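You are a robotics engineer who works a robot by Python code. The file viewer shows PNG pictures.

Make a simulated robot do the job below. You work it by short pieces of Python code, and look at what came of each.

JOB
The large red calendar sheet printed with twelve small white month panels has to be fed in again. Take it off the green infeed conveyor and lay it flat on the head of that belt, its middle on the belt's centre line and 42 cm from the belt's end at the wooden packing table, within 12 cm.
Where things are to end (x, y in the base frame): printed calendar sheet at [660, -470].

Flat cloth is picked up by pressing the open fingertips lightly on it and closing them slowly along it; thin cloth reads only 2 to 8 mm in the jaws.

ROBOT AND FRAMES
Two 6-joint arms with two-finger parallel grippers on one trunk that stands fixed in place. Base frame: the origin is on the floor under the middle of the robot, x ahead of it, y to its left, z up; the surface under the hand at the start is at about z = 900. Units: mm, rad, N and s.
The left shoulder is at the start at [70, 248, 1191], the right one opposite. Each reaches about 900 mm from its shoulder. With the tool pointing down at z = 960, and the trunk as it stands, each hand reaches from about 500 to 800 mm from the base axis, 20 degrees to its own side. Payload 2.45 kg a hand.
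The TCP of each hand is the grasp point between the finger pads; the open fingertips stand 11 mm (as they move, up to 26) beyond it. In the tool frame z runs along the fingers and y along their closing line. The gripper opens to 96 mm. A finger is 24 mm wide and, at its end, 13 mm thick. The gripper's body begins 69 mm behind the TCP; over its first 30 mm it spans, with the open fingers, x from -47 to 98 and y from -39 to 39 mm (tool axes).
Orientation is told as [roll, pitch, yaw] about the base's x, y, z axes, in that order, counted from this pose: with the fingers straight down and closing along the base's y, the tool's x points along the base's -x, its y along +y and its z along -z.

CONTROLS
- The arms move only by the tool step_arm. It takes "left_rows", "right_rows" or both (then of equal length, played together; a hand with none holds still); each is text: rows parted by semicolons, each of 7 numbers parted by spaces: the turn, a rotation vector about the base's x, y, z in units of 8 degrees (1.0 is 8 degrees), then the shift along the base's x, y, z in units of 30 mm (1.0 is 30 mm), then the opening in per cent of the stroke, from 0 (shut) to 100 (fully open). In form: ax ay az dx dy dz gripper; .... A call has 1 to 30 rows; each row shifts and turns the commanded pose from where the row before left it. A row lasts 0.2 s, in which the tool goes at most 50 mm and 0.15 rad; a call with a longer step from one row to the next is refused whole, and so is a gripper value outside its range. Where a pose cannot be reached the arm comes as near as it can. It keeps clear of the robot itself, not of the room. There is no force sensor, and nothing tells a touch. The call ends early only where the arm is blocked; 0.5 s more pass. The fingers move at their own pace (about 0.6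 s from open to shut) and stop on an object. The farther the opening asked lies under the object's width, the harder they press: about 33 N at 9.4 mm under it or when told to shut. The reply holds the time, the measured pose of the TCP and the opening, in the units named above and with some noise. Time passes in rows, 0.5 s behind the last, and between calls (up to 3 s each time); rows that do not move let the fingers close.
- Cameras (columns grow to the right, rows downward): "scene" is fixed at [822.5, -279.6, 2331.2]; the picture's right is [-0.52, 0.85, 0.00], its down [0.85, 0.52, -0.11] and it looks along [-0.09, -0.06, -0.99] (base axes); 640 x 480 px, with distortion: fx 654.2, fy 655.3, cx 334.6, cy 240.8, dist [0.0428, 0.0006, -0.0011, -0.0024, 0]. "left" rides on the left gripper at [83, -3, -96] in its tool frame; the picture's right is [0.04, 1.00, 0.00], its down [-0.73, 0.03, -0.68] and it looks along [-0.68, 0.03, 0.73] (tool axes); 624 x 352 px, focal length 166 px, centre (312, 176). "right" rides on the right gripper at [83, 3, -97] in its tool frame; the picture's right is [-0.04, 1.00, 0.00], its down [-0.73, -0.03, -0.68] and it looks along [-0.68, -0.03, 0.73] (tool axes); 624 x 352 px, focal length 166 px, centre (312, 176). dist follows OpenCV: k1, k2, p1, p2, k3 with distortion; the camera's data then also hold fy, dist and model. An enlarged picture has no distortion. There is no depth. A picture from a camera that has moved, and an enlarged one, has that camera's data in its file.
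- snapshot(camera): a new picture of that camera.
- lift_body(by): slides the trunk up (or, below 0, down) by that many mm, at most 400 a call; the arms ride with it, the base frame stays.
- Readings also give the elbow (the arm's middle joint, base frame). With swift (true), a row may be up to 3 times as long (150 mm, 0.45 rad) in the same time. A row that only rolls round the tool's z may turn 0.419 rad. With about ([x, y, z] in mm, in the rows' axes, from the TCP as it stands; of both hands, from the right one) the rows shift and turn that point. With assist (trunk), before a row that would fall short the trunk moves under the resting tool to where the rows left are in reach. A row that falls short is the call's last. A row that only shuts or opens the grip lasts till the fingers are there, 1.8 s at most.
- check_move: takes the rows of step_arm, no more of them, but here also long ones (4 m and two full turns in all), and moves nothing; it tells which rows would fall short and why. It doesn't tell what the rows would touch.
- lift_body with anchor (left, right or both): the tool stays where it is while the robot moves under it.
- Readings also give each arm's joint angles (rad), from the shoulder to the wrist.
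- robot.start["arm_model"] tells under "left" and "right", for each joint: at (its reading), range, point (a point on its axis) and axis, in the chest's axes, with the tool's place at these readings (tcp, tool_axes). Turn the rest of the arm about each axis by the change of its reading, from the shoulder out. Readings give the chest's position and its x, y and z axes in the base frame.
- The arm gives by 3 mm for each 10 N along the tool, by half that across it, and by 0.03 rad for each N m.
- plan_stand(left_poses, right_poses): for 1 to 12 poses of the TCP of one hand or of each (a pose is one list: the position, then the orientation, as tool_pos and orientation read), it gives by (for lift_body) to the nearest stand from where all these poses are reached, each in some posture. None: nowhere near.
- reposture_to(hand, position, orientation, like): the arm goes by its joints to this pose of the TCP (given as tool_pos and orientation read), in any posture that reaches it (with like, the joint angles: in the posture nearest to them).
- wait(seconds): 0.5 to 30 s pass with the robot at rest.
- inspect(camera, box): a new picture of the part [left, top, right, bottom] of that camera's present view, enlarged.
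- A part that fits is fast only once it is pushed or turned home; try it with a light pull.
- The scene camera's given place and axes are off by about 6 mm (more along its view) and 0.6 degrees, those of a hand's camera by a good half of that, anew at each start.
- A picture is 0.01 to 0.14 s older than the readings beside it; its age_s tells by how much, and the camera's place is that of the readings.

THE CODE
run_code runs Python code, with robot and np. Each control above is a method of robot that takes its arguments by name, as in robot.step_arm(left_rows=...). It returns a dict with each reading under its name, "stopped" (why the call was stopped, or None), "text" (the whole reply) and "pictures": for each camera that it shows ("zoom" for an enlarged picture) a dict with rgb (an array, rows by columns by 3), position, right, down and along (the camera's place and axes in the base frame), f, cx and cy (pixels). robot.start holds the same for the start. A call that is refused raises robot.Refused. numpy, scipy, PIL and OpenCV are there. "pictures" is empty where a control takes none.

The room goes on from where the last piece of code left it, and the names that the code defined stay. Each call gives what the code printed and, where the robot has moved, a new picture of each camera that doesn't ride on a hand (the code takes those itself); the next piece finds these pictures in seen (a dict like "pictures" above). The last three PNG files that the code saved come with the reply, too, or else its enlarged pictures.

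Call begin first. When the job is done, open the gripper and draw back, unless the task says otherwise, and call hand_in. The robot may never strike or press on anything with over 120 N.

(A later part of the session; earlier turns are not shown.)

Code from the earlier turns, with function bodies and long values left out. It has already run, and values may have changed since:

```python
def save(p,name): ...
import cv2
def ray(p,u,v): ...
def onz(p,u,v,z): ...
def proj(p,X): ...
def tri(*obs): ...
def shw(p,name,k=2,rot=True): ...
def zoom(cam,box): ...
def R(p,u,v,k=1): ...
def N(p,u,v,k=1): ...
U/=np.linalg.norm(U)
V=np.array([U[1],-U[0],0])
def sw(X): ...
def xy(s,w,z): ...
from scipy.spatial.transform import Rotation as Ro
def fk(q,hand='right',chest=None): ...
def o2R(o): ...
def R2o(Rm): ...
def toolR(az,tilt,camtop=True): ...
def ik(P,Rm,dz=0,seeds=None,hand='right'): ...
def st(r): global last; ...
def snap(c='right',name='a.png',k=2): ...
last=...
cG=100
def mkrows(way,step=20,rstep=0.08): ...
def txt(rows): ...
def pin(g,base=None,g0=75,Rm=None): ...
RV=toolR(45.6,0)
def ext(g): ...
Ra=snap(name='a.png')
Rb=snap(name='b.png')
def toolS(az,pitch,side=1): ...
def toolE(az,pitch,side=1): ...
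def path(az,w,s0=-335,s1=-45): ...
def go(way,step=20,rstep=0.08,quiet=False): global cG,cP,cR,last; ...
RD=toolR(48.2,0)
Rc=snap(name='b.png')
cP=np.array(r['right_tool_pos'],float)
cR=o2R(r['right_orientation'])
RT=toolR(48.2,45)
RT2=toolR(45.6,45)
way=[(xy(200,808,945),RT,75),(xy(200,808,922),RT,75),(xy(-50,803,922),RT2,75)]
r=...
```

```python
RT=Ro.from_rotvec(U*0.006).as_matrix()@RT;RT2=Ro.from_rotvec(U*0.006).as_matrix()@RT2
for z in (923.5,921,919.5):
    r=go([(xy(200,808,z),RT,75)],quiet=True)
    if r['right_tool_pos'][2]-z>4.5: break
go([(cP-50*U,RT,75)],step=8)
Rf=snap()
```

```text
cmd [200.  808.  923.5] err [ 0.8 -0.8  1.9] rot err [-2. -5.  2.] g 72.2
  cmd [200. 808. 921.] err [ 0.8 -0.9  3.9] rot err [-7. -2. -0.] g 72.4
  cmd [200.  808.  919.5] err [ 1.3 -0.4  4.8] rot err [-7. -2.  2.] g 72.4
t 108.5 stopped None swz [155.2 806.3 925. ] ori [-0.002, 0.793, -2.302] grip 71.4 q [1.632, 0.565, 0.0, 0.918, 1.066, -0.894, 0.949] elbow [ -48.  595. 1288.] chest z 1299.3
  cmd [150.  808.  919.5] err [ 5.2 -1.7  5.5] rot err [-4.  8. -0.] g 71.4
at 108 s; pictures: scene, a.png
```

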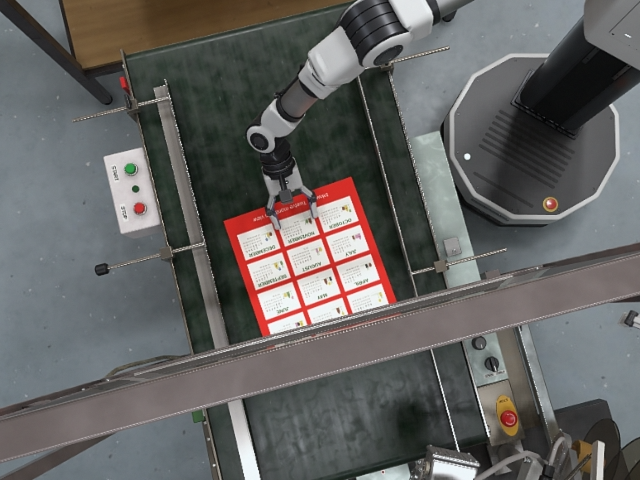

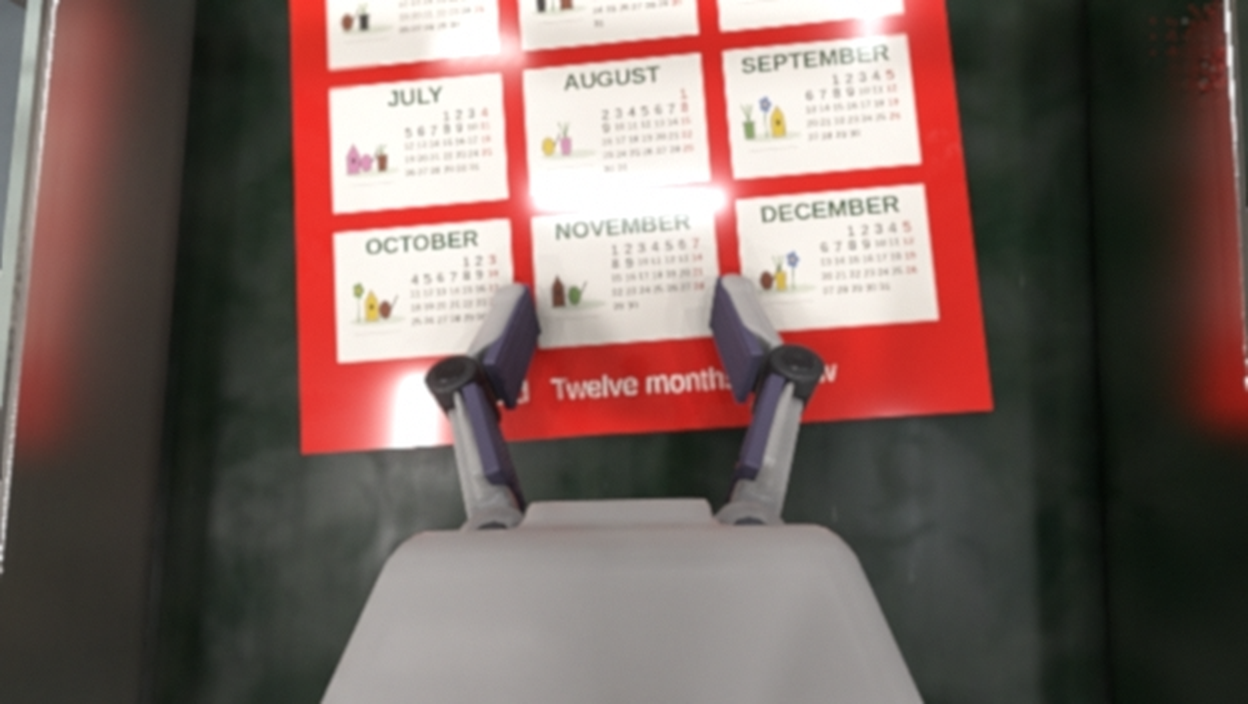

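```python
RT2=Ro.from_rotvec(U*0.006).as_matrix()@toolR(42,45)
go([(xy(-50,803,921),RT2,75)],step=10)
go([(cP+[0,0,25],None,75)],step=10)
Rf=snap()
def sheet_scene(p=None):
    p=p or robot.snapshot(camera='scene')['pictures']['scene']
    a=p['rgb'].astype(int);m=((a[...,0]>130)&(a[...,0]-a[...,1]>70)&(a[...,0]-a[...,2]>70)).astype(np.uint8)
    m[:,:150]=0;m[:,440:]=0
    n,lab,stt,_=cv2.connectedComponentsWithStats(m);keep=[i for i in range(1,n) if stt[i,4]>60]
    vs,us=np.nonzero(np.isin(lab,keep))
    h=cv2.convexHull(np.c_[us,vs].astype(np.int32))[:,0]
    W=np.array([sw(onz(p,u,v,903))[:2] for u,v in h],np.float32)
    rc=cv2.minAreaRect(W);return rc,cv2.boxPoints(rc)
print(sheet_scene())
```

```text
t 113.1 stopped None swz [-46.1 801.7 925.4] ori [-0.004, 0.791, -2.409] grip 71.4 q [1.791, 0.977, 0.0, 1.136, 0.84, -0.871, 0.794] elbow [-201.  596. 1318.] chest z 1299.5
  cmd [-50. 803. 921.] err [ 3.9 -1.3  4.4] rot err [-4.  6.  2.] g 71.4
t 114.3 stopped None swz [-47.3 802.1 948.2] ori [-0.007, 0.785, -2.411] grip 71.8 q [1.902, 1.023, 0.0, 1.192, 0.703, -0.82, 0.873] elbow [-222.  585. 1334.] chest z 1300.5
  cmd [-50. 803. 946.] err [ 2.7 -0.9  2.2] rot err [-1. -0.  3.] g 71.8
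(((82.39054870605469, 815.415771484375), (299.153076171875, 352.2176208496094), 89.50759887695312), array([[-95.  , 667.36],
       [257.21, 664.33],
       [259.78, 963.47],
       [-92.43, 966.5 ]], dtype=float32))
at 114 s; pictures: scene, a.png
```

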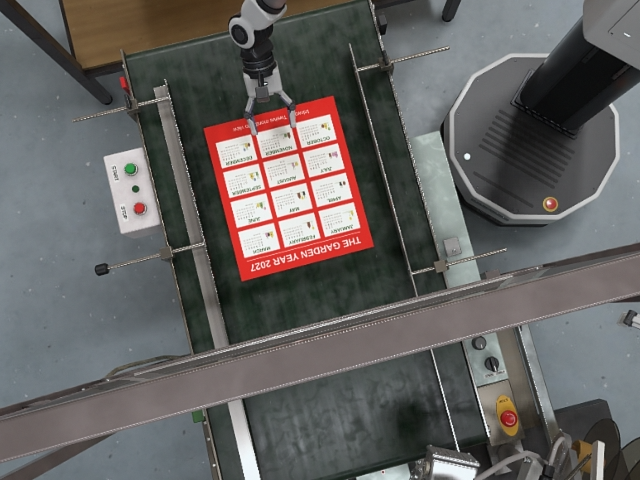

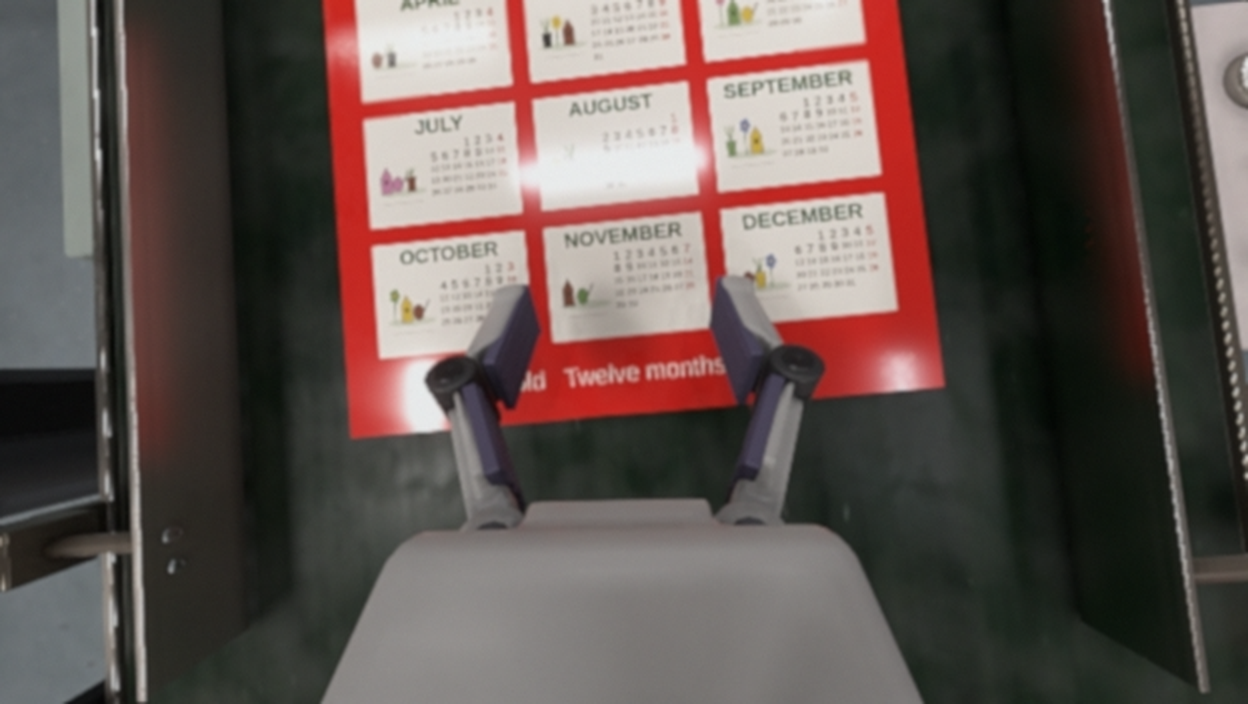

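```python
RT=Ro.from_rotvec(U*0.008).as_matrix()@toolR(45.6,45)
way=[(xy(105,805,946),RT,75),(xy(105,805,921.5),RT,75),(xy(-155,803,921.5),RT,75)]
print(robot.check_move(right_rows=txt(mkrows(way,step=30)[0]))['text'])
go(way[:1],step=25)
go(way[1:2],step=6)
go([(xy(-60,804,921.5),RT,75)],step=10)
print(sheet_scene())
Rf=snap()
```

```text
every row is in reach
t 116.2 stopped None swz [106.1 803.  948.5] ori [-0.008, 0.787, -2.359] grip 71.8 q [1.785, 0.686, 0.0, 1.124, 0.991, -0.806, 0.892] elbow [ -95.  599. 1330.] chest z 1300.0
  cmd [105. 805. 946.] err [ 1.1 -2.   2.5] rot err [-2.  2. -8.] g 71.8
t 117.7 stopped None swz [106.9 804.1 925.5] ori [0.001, 0.788, -2.353] grip 71.8 q [1.705, 0.663, 0.0, 1.065, 1.056, -0.831, 0.859] elbow [ -86.  600. 1311.] chest z 1299.8
  cmd [105.  805.  921.5] err [ 1.9 -0.9  4. ] rot err [-9.  3. -8.] g 71.8
t 121.4 stopped None swz [-56.9 804.2 924.5] ori [0.005, 0.789, -2.346] grip 71.7 q [1.756, 0.977, 0.0, 1.072, 0.805, -0.946, 0.791] elbow [-201.  592. 1308.] chest z 1299.7
  cmd [-60.  804.  921.5] err [3.1 0.2 3. ] rot err [-12.   4.  -4.] g 71.7
(((-79.12525177001953, 817.2981567382812), (299.3841247558594, 352.8780822753906), 89.26166534423828), array([[-257.48,  669.89],
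       [  95.37,  665.34],
       [  99.23,  964.7 ],
       [-253.62,  969.25]], dtype=float32))
at 121 s; pictures: scene, a.png
```

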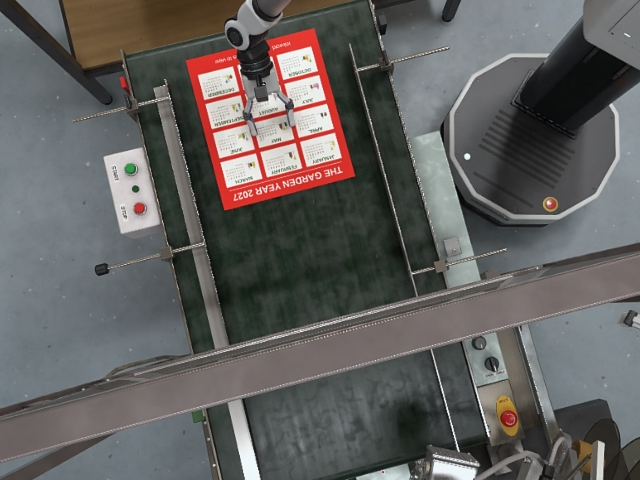

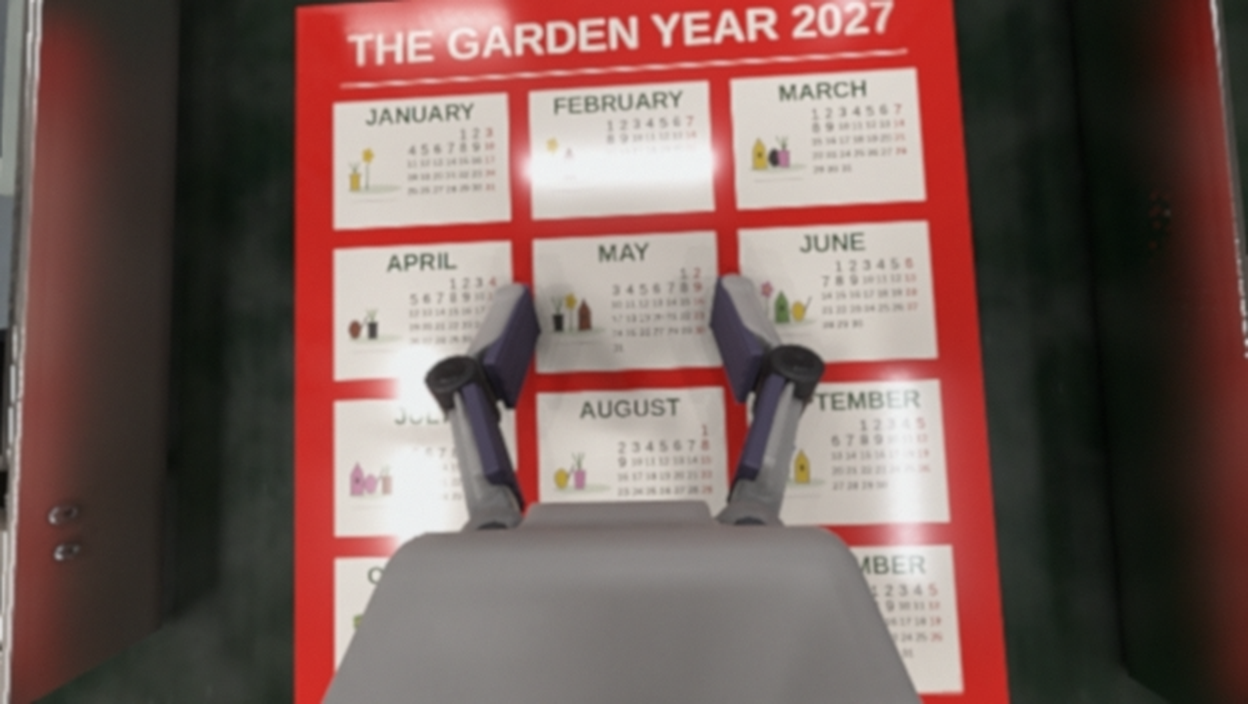

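```python
go([(xy(-157,801,921.5),RT,75)],step=8)
go([(cP+[0,0,30],RT,75)],step=8)
print(sheet_scene())
Rf=snap()
def toolE(az,pitch,side=1):
    return Ro.from_rotvec(-V*np.radians(pitch)).as_matrix()@toolS(az,0,side)
print('chest',last['chest position'])
for dz in (0,25):
  for P_,pt in ((xy(-400,795,1000),40),(xy(-385,795,925),30),(xy(-335,795,912),30)):
    for q,pp in ik(P_,toolE(12,pt),dz,seeds=[[1.2,1.2,0,.8,1.2,-1.5,2.2]]): print(dz,sw(P_),q,sw(pp[3]).round(),sw(pp[5]).round())
```

```text
t 124.4 stopped None swz [-153.4  801.7  924.7] ori [0.004, 0.792, -2.344] grip 71.7 q [1.709, 1.121, 0.0, 0.944, 0.712, -1.1, 0.777] elbow [-254.  579. 1292.] chest z 1299.7
  cmd [-157.   801.   921.5] err [3.6 0.7 3.2] rot err [-11.   7.  -1.] g 71.7
t 125.6 stopped None swz [-156.7  801.8  952.5] ori [-0.003, 0.785, -2.355] grip 72.1 q [1.895, 1.194, 0.0, 1.019, 0.503, -1.035, 0.883] elbow [-279.  567. 1318.] chest z 1299.5
  cmd [-157.   801.   951.5] err [0.3 0.8 1. ] rot err [-6. -0. -7.] g 72.1
(((-177.220458984375, 815.97021484375), (300.8004150390625, 352.9079895019531), 89.21580505371094), array([[-355.72,  668.  ],
       [  -2.84,  663.17],
       [   1.28,  963.94],
       [-351.6 ,  968.77]], dtype=float32))
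chest [5.2, -2.8, 1299.5]
0 [-385.  795.  925.] [ 0.82  1.21  0.    0.6   1.95 -1.58  2.09] [-327.  525. 1187.] [-534.  681. 1011.]
0 [-335.  795.  912.] [ 1.16  1.25  0.    0.85  1.7  -1.43  1.91] [-316.  544. 1223.] [-484.  681.  998.]
25 [-385.  795.  925.] [ 0.54  1.13  0.    0.4   2.23 -1.57  2.19] [-331.  503. 1169.] [-534.  681. 1011.]
25 [-335.  795.  912.] [ 0.94  1.15  0.    0.74  1.91 -1.5   1.97] [-300.  541. 1209.] [-484.  681.  998.]
at 126 s; pictures: scene, a.png
```

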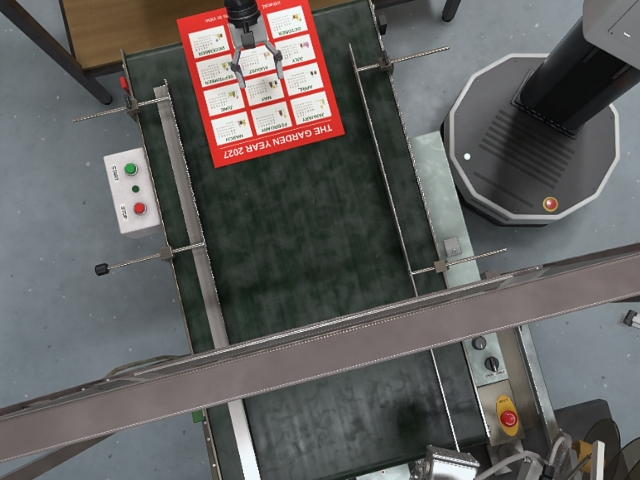

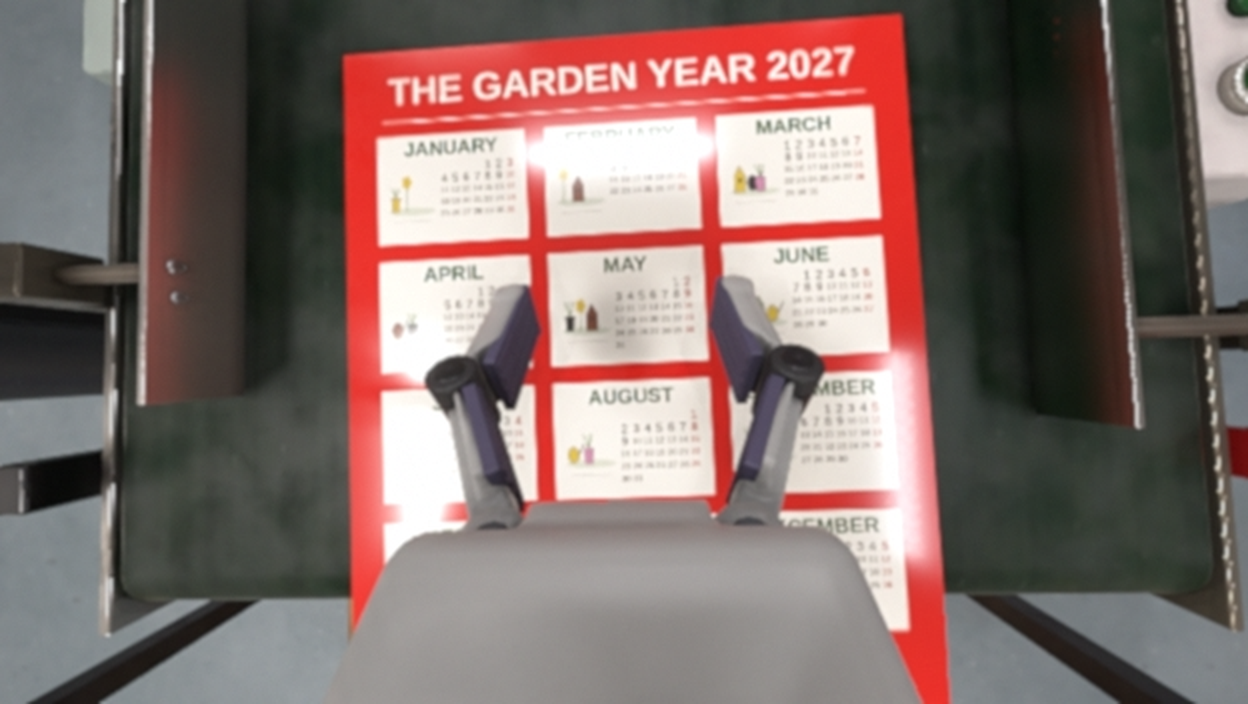

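```python
for u,v in [(343,55),(902,13)]: print(sw(onz(*N(Rf,u,v,2),908)))
for u,v in [(250,598),(1050,593)]: print('belt end',sw(onz(*N(Rf,u,v,2),885)))
r=robot.lift_body(by=15,anchor='both');st(r)
cP=np.array(r['right_tool_pos'],float);cR=o2R(r['right_orientation'])
AZ=12;WG=795
way=[(xy(-160,800,990),RT,52),(xy(-200,WG,980),toolE(AZ,30),52),(xy(-375,WG,965),toolE(AZ,30),52),(xy(-375,WG,914),toolE(AZ,30),52),(xy(-330,WG,914),toolE(AZ,30),52)]
rows,_=mkrows(way,step=30,rstep=.14);print(len(rows))
print(robot.check_move(right_rows=txt(rows[:30]))['text'])
q=np.array(last['right_joint angles']);P0,R0_=cP.copy(),cR.copy()
for i,rw in enumerate(rows):
    P0=P0+30*np.array(rw[3:6]);R0_=Ro.from_rotvec(np.radians(8*np.array(rw[:3]))).as_matrix()@R0_
    so=ik(P0,R0_,0,seeds=[q])
    if not so: print(i,'fail');continue
    q,pp=so[0]
    if i%2==0: print(i,sw(P0).round(),q,'wrist',sw(pp[5]).round(),'cam',sw(P0+R0_@[83,3,-97]).round())
```

```text
[ 11.43 651.64 908.  ]
[ 15.13 952.27 908.  ]
belt end [-293.9   573.94  885.  ]
belt end [-297.5  1029.81  885.  ]
t 126.7 stopped None swz [-156.1  800.5  952.2] ori [-0.003, 0.785, -2.355] grip 72.1 q [1.805, 1.159, 0.0, 0.984, 0.604, -1.065, 0.831] elbow [-267.  575. 1320.] chest z 1314.5
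25
right hand would fall short: row 11, 12, 13, 14, 15, 22, 23 (row 11: the arm can't take that pose from this posture; short by 3.0 mm and 0.07 rad; another posture of the arm reaches the last pose; with assist the robot looks for a place from which the rows are in reach)
0 [-158.  800.  971.] [ 1.89  1.19  0.    1.    0.51 -1.05  0.89] wrist [-304.  801. 1117.] cam [-168.  804. 1098.]
2 [-163.  800.  989.] [ 1.99  1.25  0.    1.03  0.44 -1.05  1.04] wrist [-316.  796. 1128.] cam [-180.  811. 1115.]
4 [-169.  799.  988.] [ 1.97  1.29  0.    1.04  0.56 -1.06  1.17] wrist [-334.  782. 1112.] cam [-203.  823. 1109.]
6 [-175.  798.  986.] [ 1.98  1.34  0.    1.09  0.66 -1.03  1.31] wrist [-347.  764. 1097.] cam [-226.  831. 1099.]
8 [-182.  797.  985.] [ 2.06  1.42  0.    1.15  0.68 -0.95  1.48] wrist [-355.  744. 1084.] cam [-250.  833. 1086.]
10 fail
11 fail
12 fail
13 fail
14 fail
15 fail
16 fail
17 fail
18 fail
20 [-375.  795.  965.] [ 2.28  1.79  0.    0.79  0.44 -1.06  2.25] wrist [-524.  681. 1051.] cam [-486.  811. 1026.]
22 [-375.  795.  914.] [ 2.78  2.    0.    0.52 -0.13 -1.15  2.4 ] wrist [-524.  681. 1000.] cam [-486.  811.  975.]
24 [-330.  795.  914.] [ 2.57  1.94  0.    0.82  0.1  -0.92  2.32] wrist [-479.  681. 1000.] cam [-441.  811.  975.]
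at 127 s; pictures: scene
```

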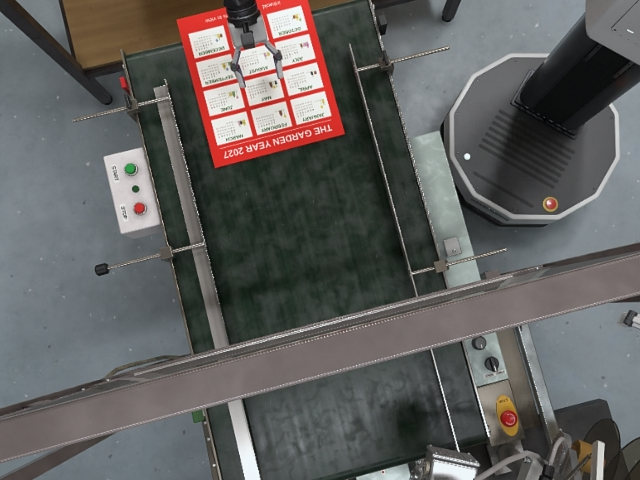

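```python
def sim(way,step=30,rstep=.14,show=2):
    rows,_=mkrows(way,step=step,rstep=rstep);print('rows',len(rows))
    print(robot.check_move(right_rows=txt(rows[:30]))['text'])
    q=np.array(last['right_joint angles']);P0,R0_=cP.copy(),cR.copy()
    for i,rw in enumerate(rows):
        P0=P0+30*np.array(rw[3:6]);R0_=Ro.from_rotvec(np.radians(8*np.array(rw[:3]))).as_matrix()@R0_
        so=ik(P0,R0_,0,seeds=[q])
        if not so: print(i,'fail');continue
        q,pp=so[0]
        if i%show==0 or i==len(rows)-1: print(i,sw(P0).round(),q,'elb',sw(pp[3]).round(),'wrist',sw(pp[5]).round(),'cam',sw(P0+R0_@[83,3,-97]).round())
way=[(xy(-150,815,975),RT,52),(xy(-150,845,972),toolE(AZ,22),52),(xy(-300,835,965),toolE(AZ,22),52),(xy(-372,WG,958),toolE(AZ,24),52),(xy(-372,WG,914),toolE(AZ,28),52),(xy(-330,WG,914),toolE(AZ,28),52)]
sim(way)
```

```text
rows 27
every row is in reach
0 [-150.  815.  975.] [ 1.81  1.13  0.    0.92  0.59 -1.12  0.9 ] elb [-258.  579. 1322.] wrist [-296.  816. 1121.] cam [-160.  819. 1102.]
2 [-150.  820.  975.] [ 1.7   1.12  0.    0.86  0.8  -1.22  1.05] elb [-254.  581. 1304.] wrist [-312.  813. 1103.] cam [-177.  840. 1098.]
4 [-150.  824.  974.] [ 1.62  1.12  0.    0.84  0.99 -1.28  1.21] elb [-254.  580. 1292.] wrist [-323.  804. 1085.] cam [-196.  857. 1089.]
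6 [-150.  829.  974.] [ 1.59  1.12  0.    0.88  1.14 -1.29  1.36] elb [-256.  579. 1286.] wrist [-330.  791. 1068.] cam [-216.  868. 1076.]
8 [-150.  833.  973.] [ 1.59  1.14  0.    0.94  1.28 -1.26  1.51] elb [-261.  577. 1286.] wrist [-331.  775. 1054.] cam [-235.  873. 1060.]
10 [-150.  838.  973.] [ 1.62  1.15  0.    1.04  1.4  -1.21  1.64] elb [-267.  575. 1291.] wrist [-326.  757. 1044.] cam [-251.  872. 1043.]
12 [-150.  843.  972.] [ 1.68  1.18  0.    1.14  1.51 -1.12  1.75] elb [-274.  573. 1299.] wrist [-316.  739. 1038.] cam [-264.  866. 1025.]
14 [-175.  843.  971.] [ 1.69  1.22  0.    1.15  1.53 -1.11  1.84] elb [-289.  566. 1298.] wrist [-335.  729. 1035.] cam [-294.  859. 1016.]
16 [-225.  840.  968.] [ 1.58  1.25  0.    1.03  1.52 -1.22  1.92] elb [-301.  559. 1284.] wrist [-385.  726. 1033.] cam [-344.  856. 1013.]
18 [-275.  837.  966.] [ 1.37  1.24  0.    0.87  1.62 -1.37  2.02] elb [-303.  555. 1260.] wrist [-435.  723. 1031.] cam [-394.  852. 1011.]
20 [-324.  822.  963.] [ 1.14  1.23  0.    0.74  1.76 -1.51  2.08] elb [-312.  545. 1234.] wrist [-483.  708. 1029.] cam [-442.  837. 1009.]
22 [-372.  795.  958.] [ 0.9   1.23  0.    0.65  1.93 -1.63  2.12] elb [-327.  529. 1212.] wrist [-529.  681. 1028.] cam [-489.  811. 1007.]
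24 [-372.  795.  914.] [ 0.62  1.12  0.    0.47  2.18 -1.59  2.17] elb [-323.  511. 1164.] wrist [-524.  681.  995.] cam [-485.  811.  971.]
26 [-330.  795.  914.] [ 1.01  1.18  0.    0.78  1.86 -1.5   1.96] elb [-303.  543. 1211.] wrist [-482.  681.  995.] cam [-443.  811.  971.]
at 127 s; pictures: scene
```

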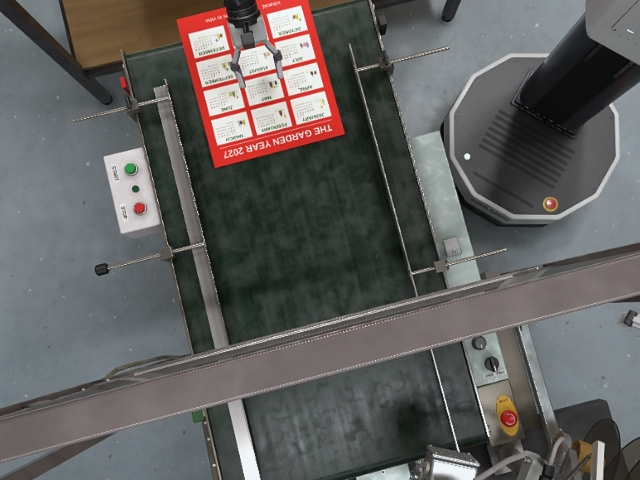

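```python
go(way[:3],step=20,rstep=.1)
Rg=snap(name='b.png')
go(way[3:4],step=15)
Rh=snap()
```

```text
t 132.8 stopped None swz [-298.7  835.2  964.8] ori [-1.245, 0.215, 1.817] grip 50.0 q [1.248, 1.234, 0.0, 0.787, 1.696, -1.452, 2.065] elbow [-305.  548. 1246.] chest z 1314.5
  cmd [-300.  835.  965.] err [ 1.3  0.2 -0.2] rot err [-5. -4.  2.] g 50.0
t 134.4 stopped None swz [-371.1  795.9  958. ] ori [-1.22, 0.226, 1.821] grip 50.0 q [0.908, 1.237, 0.0, 0.661, 1.922, -1.637, 2.115] elbow [-328.  525. 1212.] chest z 1314.2
  cmd [-372.  795.  958.] err [0.9 0.9 0. ] rot err [-2.  4.  1.] g 50.0
at 134 s; pictures: scene, b.png, a.png
```

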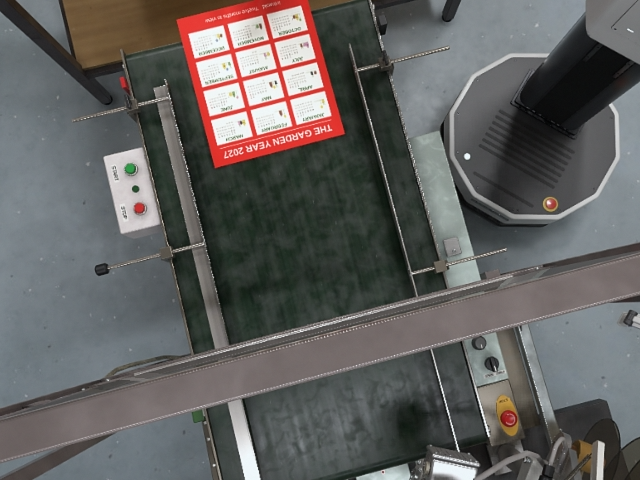

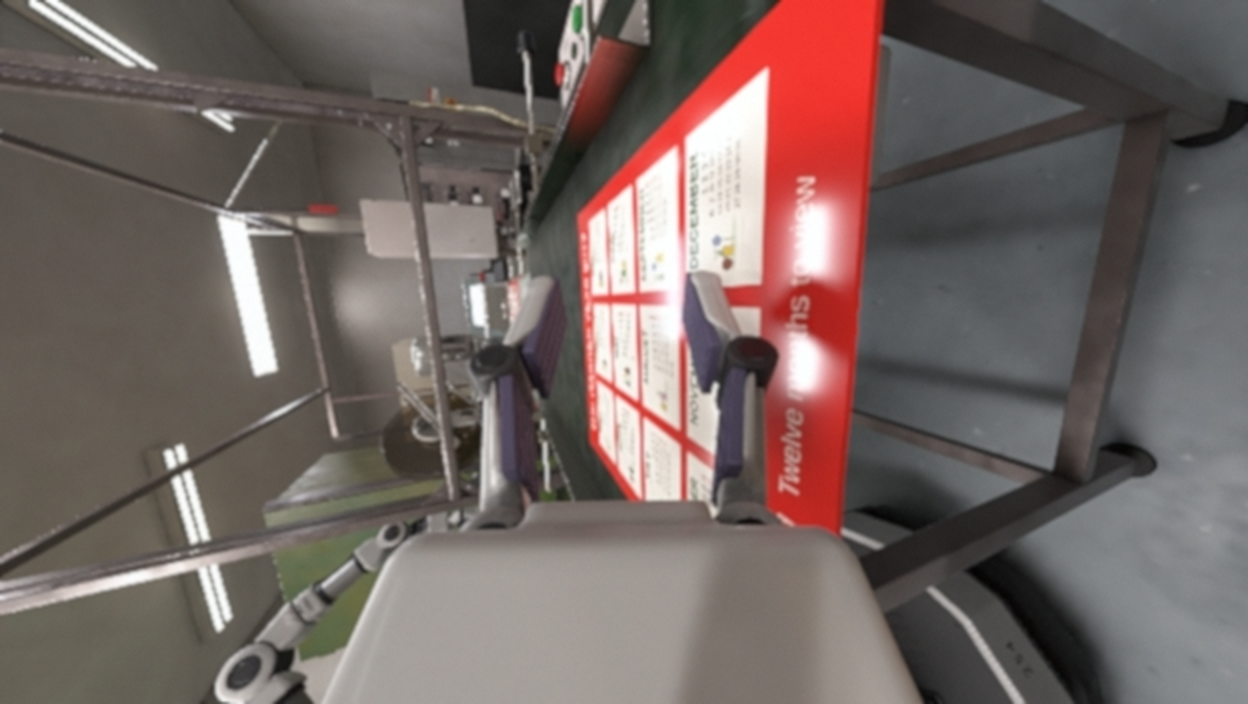

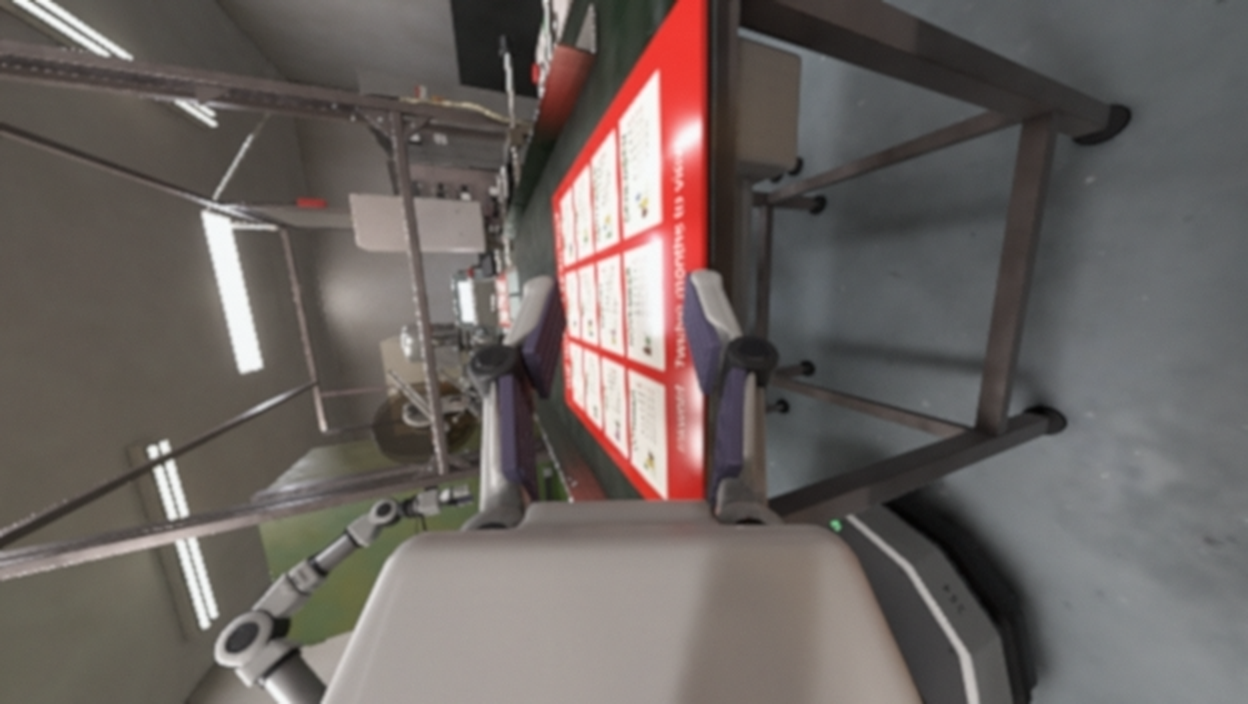

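```python
for p,l in ((Rg,[(879,50),(859,300),(838,510)]),(Rh,[(707,20),(706,200),(702,480)])):
    for u,v in l: print(sw(onz(*N(p,u,v,2),903)))
go([(xy(-374,WG,916),toolE(AZ,28),52)],step=8)
Ri=snap()
Z=zoom('right',[222,110,402,250]);shw(Z,'b.png',2,False)
```

```text
[-342.78  920.    903.  ]
[-343.    850.09  903.  ]
[-341.76  776.42  903.  ]
[-346.11  936.46  903.  ]
[-346.25  859.59  903.  ]
[-344.22  710.69  903.  ]
t 136.8 stopped None swz [-372.8  796.1  916.8] ori [-1.156, 0.265, 1.838] grip 50.0 q [0.63, 1.131, 0.0, 0.487, 2.166, -1.6, 2.155] elbow [-321.  511. 1168.] chest z 1314.2
  cmd [-374.  795.  916.] err [1.2 1.1 0.8] rot err [-3.  1.  2.] g 50.0
at 137 s; pictures: scene, a.png, b.png
```

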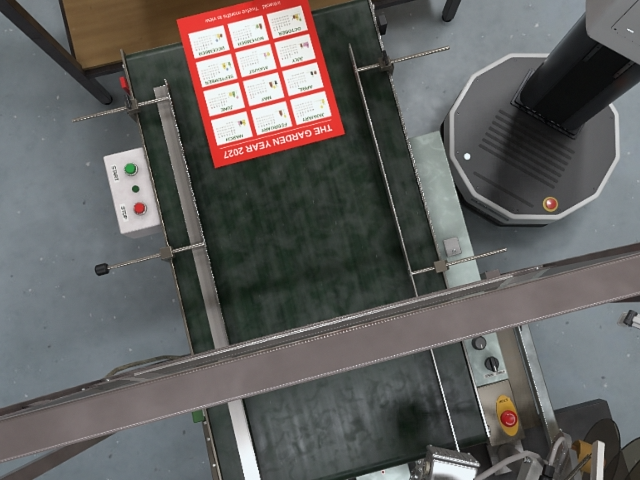

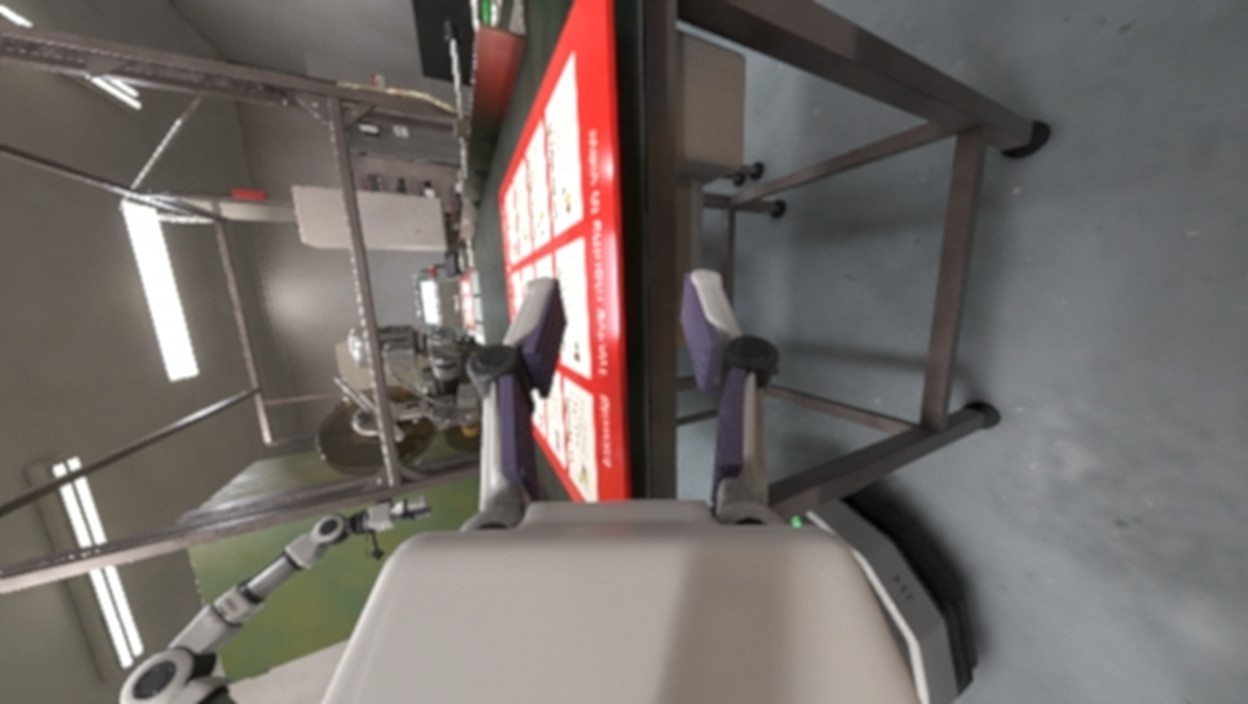

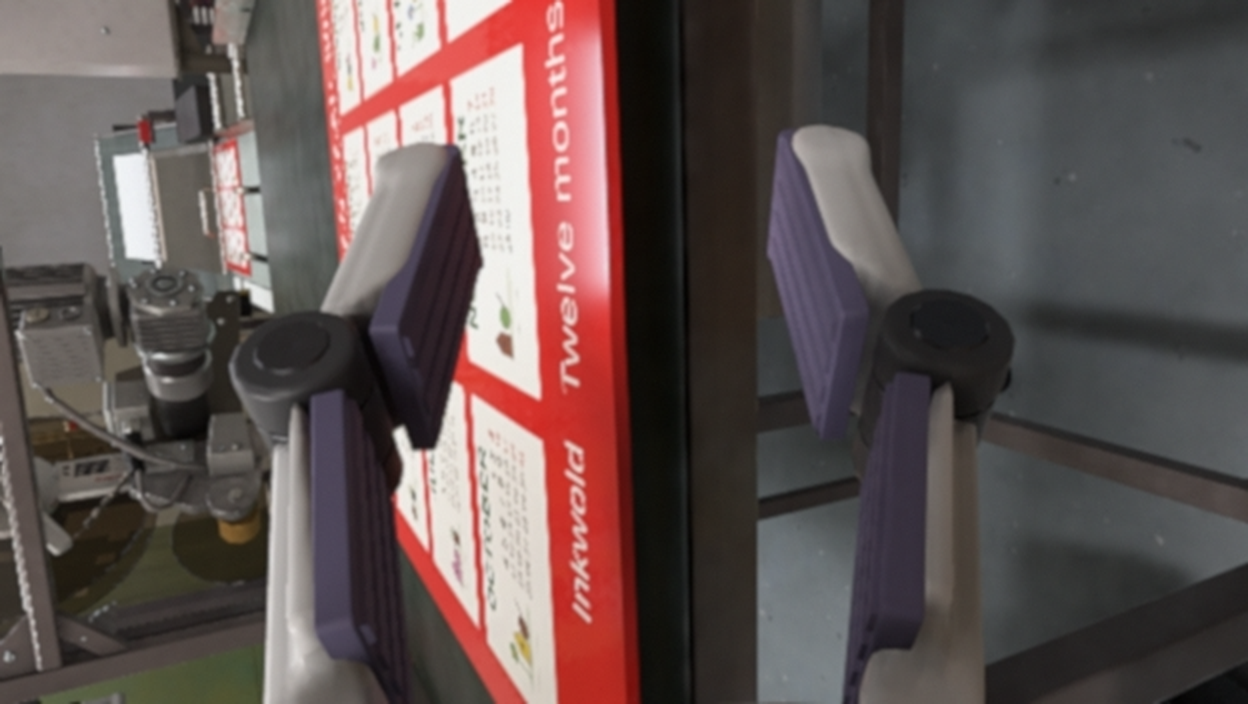

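```python
def line2d(obs):
    A=[];b=[]
    for p,u,v in obs:
        o,d=ray(p,u,v);o=sw(o)[[0,2]];d=sw(d)[[0,2]];n=np.array([-d[1],d[0]])/np.linalg.norm(d);A.append(n);b.append(n@o)
    A=np.array(A);b=np.array(b);x=np.linalg.lstsq(A,b,rcond=None)[0];return x,A@x-b
print('edge top',line2d([N(Rg,857,300,2),N(Rh,705,200,2),N(Z,609,250,2)]))
print('bar bottom',line2d([N(Rh,739,200,2),N(Ri,677,200,2)]))
print('bar top',line2d([N(Rh,716,200,2),N(Ri,646,200,2)]))
SE=-344.
def atE(phi,th,g,fo=8,sf=None,dz=0,w=None):
    sf=SE+350 if sf is None else sf
    ph,t=np.radians([phi,th])
    s=sf-350*np.cos(ph)+fo*np.cos(t)+g/2*np.sin(t);z=900+dz+350*np.sin(ph)-fo*np.sin(t)+g/2*np.cos(t)
    return (xy(s-1,WG if w is None else w,z-0.5),toolE(AZ,th),g/0.96)
way=[(xy(-332,WG,912),toolE(AZ,27),50),atE(0,26,44),atE(3,22,28),atE(7,16,15),atE(9.5,11,8)]
for x in way: print(sw(x[0]),x[2])
sim(way,step=15,show=3)
go(way[:2],step=8)
Z=zoom('right',[222,110,402,250]);shw(Z,'b.png',2,False)
```

```text
edge top (array([-344.46,  904.77]), array([-0.71,  2.01, -1.36]))
bar bottom (array([-285.75,  830.58]), array([ 0., -0.]))
bar top (array([-311.91,  870.83]), array([0., 0.]))
[-332.  795.  912.] 50
[-328.17  795.    915.77] 45.833333333333336
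[-331.86  795.    927.8 ] 29.166666666666668
[-332.63  795.    947.16] 15.625
[-331.58  795.    959.67] 8.333333333333334
rows 8
every row is in reach
0 [-360.  795.  915.] [ 0.76  1.14  0.    0.59  2.06 -1.58  2.1 ] elb [-315.  524. 1179.] wrist [-512.  681.  995.] cam [-474.  811.  971.]
3 [-328.  795.  916.] [ 0.98  1.17  0.    0.76  1.9  -1.54  1.99] elb [-303.  541. 1206.] wrist [-483.  681.  991.] cam [-443.  811.  969.]
6 [-333.  795.  947.] [ 0.89  1.16  0.    0.69  2.03 -1.7   2.15] elb [-308.  535. 1196.] wrist [-498.  681.  995.] cam [-455.  811.  979.]
7 [-332.  795.  960.] [ 0.85  1.15  0.    0.66  2.11 -1.76  2.22] elb [-309.  532. 1190.] wrist [-501.  681.  993.] cam [-457.  811.  981.]
t 138.6 stopped None swz [-327.4  795.5  914.9] ori [-1.186, 0.242, 1.83] grip 44.1 q [0.986, 1.171, 0.0, 0.775, 1.892, -1.545, 1.983] elbow [-302.  539. 1209.] chest z 1314.2
  cmd [-328.2  795.   915.8] err [ 0.7  0.5 -0.9] rot err [2. 2. 2.] g 44.1
at 139 s; pictures: scene, b.png
```

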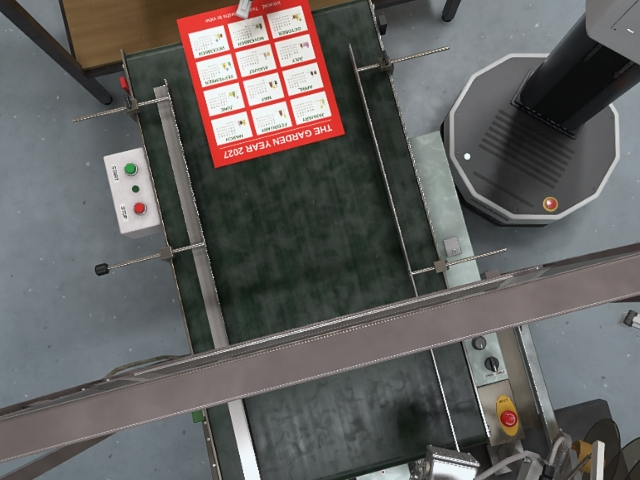

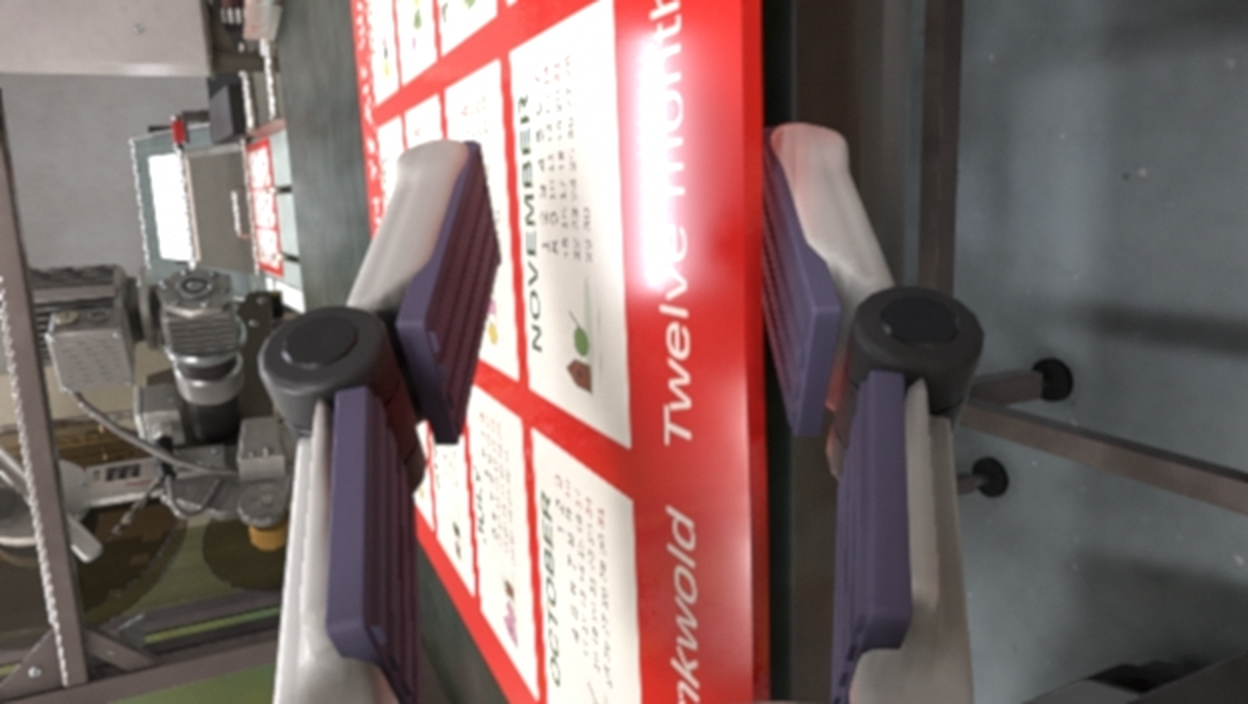

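```python
go([way[2]+(4,)])
Z=zoom('right',[222,110,402,250]);shw(Z,'a.png',2,False)
go([way[3]+(4,)])
Z=zoom('right',[222,110,402,250]);shw(Z,'b.png',2,False)
print(sheet_scene())
```

```text
t 139.6 stopped None swz [-330.4  795.2  928.3] ori [-1.246, 0.216, 1.817] grip 27.6 q [0.948, 1.171, 0.0, 0.745, 1.943, -1.613, 2.037] elbow [-304.  539. 1202.] chest z 1314.2
  cmd [-331.9  795.   927.8] err [1.5 0.2 0.5] rot err [-6. -4.  2.] g 27.6
t 140.9 stopped None swz [-331.5  794.9  946.6] ori [-1.336, 0.151, 1.801] grip 14.9 q [0.911, 1.169, 0.0, 0.709, 2.012, -1.702, 2.133] elbow [-308.  536. 1200.] chest z 1314.2
  cmd [-332.6  795.   947.2] err [ 1.1 -0.1 -0.6] rot err [2. 1. 3.] g 14.9
(((-185.1158447265625, 816.7623901367188), (304.9229736328125, 368.845947265625), 89.14313507080078), array([[-371.8 ,  667.08],
       [  -2.99,  661.56],
       [   1.57,  966.45],
       [-367.24,  971.96]], dtype=float32))
at 141 s; pictures: scene, a.png, b.png
```

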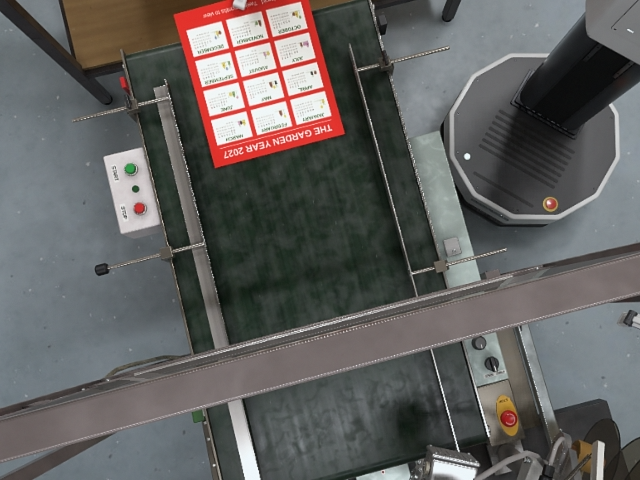

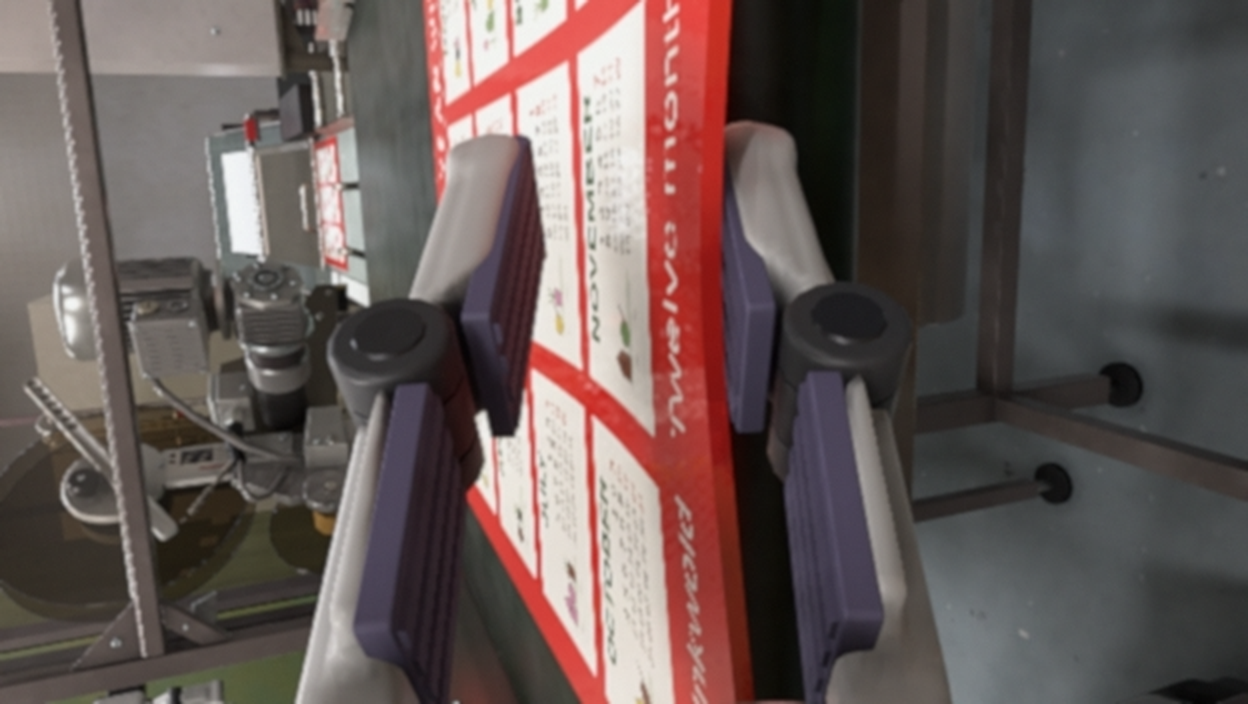

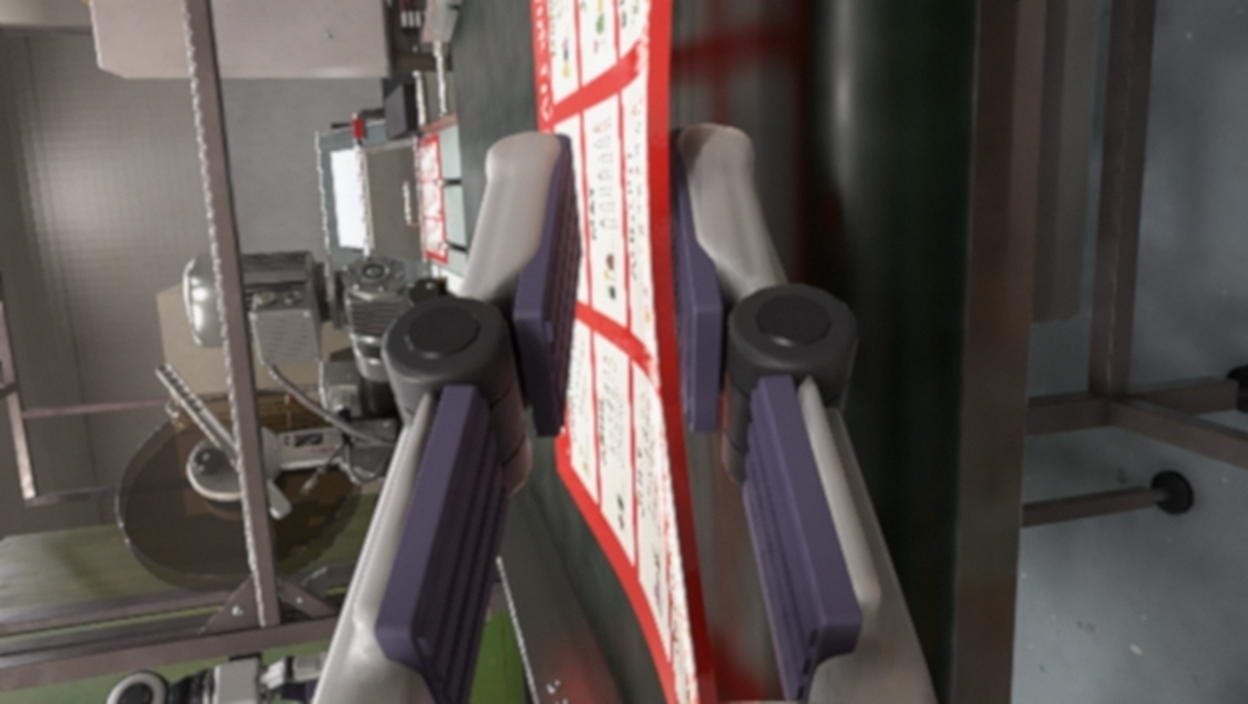

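```python
go([(cP+[0,0,-2],toolE(AZ,17),6,2),(None,None,0,1)])
go([(xy(-315,WG+5,975),toolE(AZ,17),0)],step=8)
Rj=snap()
Z=zoom('right',[222,110,402,250]);shw(Z,'b.png',2,False)
```

```text
t 142.6 stopped stopped in row 3 (right hand): the arm was blocked; the commanded pose is now the measured one swz [-330.2  796.9  944.2] ori [-1.324, 0.163, 1.795] grip 4.8 q [0.934, 1.175, 0.0, 0.728, 1.991, -1.681, 2.11] elbow [-307.  536. 1204.] chest z 1314.2
time_s: 142.6
left_tool_pos: [565.7, 246.8, 1113.9]
left_orientation: [0.002, 0.001, 0.0]
left_gripper_width: 95.8
left_joint angles: [2.36, 0.003, 0.0, 1.752, -0.005, -0.607, 0.0]
left_elbow: [356.7, 250.0, 1562.6]
right_tool_pos: [337.9, -793.7, 944.2]
right_orientation: [-1.324, 0.163, 1.795]
right_gripper_width: 4.8
right_joint angles: [0.934, 1.175, 0.0, 0.728, 1.991, -1.681, 2.11]
right_elbow: [167.6, -594.8, 1203.8]
right joints allow a turn about the tool's z of: [0.873, -5.061]
trunk travel left (down, up): [-799.0, 41.0]
chest position: [2.6, -3.2, 1314.2]
chest axes: [[1.0, -0.0001, -0.003], [0.0001, 1.0, 0.0023], [0.003, -0.0023, 1.0]]
stopped in row 3 (right hand): the arm was blocked; the commanded pose is now the measured one
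Traceback (most recent call last):
  File "code42", line 2, in <module>
    go([(cP+[0,0,-2],toolE(AZ,17),6,2),(None,None,0,1)])
    ~~^^^^^^^^^^^^^^^^^^^^^^^^^^^^^^^^^^^^^^^^^^^^^^^^^^
  File "code29", line 8, in go
    st(r);print(r['text']);cP=np.array(r['right_tool_pos'],float);cR=o2R(r['right_orientation']);cG=rows[i][6];raise RuntimeError('stopped')
                                                                                                               ^^^^^^^^^^^^^^^^^^^^^^^^^^^^^
RuntimeError: stopped
at 143 s; pictures: scene
```

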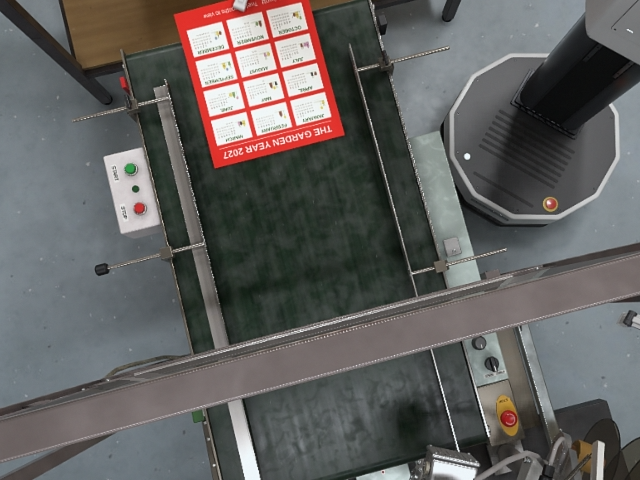

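```python
Rj=snap()
Z=zoom('right',[222,110,402,250]);shw(Z,'b.png',2,False)
print(sw(cP),cG)
r=robot.wait(seconds=0.5);st(r)
```

```text
[-330.21  796.93  944.2 ] 10.8125
t 143.8 stopped None swz [-329.7  796.7  944.1] ori [-1.324, 0.159, 1.8] grip 3.9 q [0.932, 1.173, 0.0, 0.726, 1.991, -1.682, 2.112] elbow [-307.  536. 1204.] chest z 1314.2
at 144 s; pictures: scene, a.png, b.png
```

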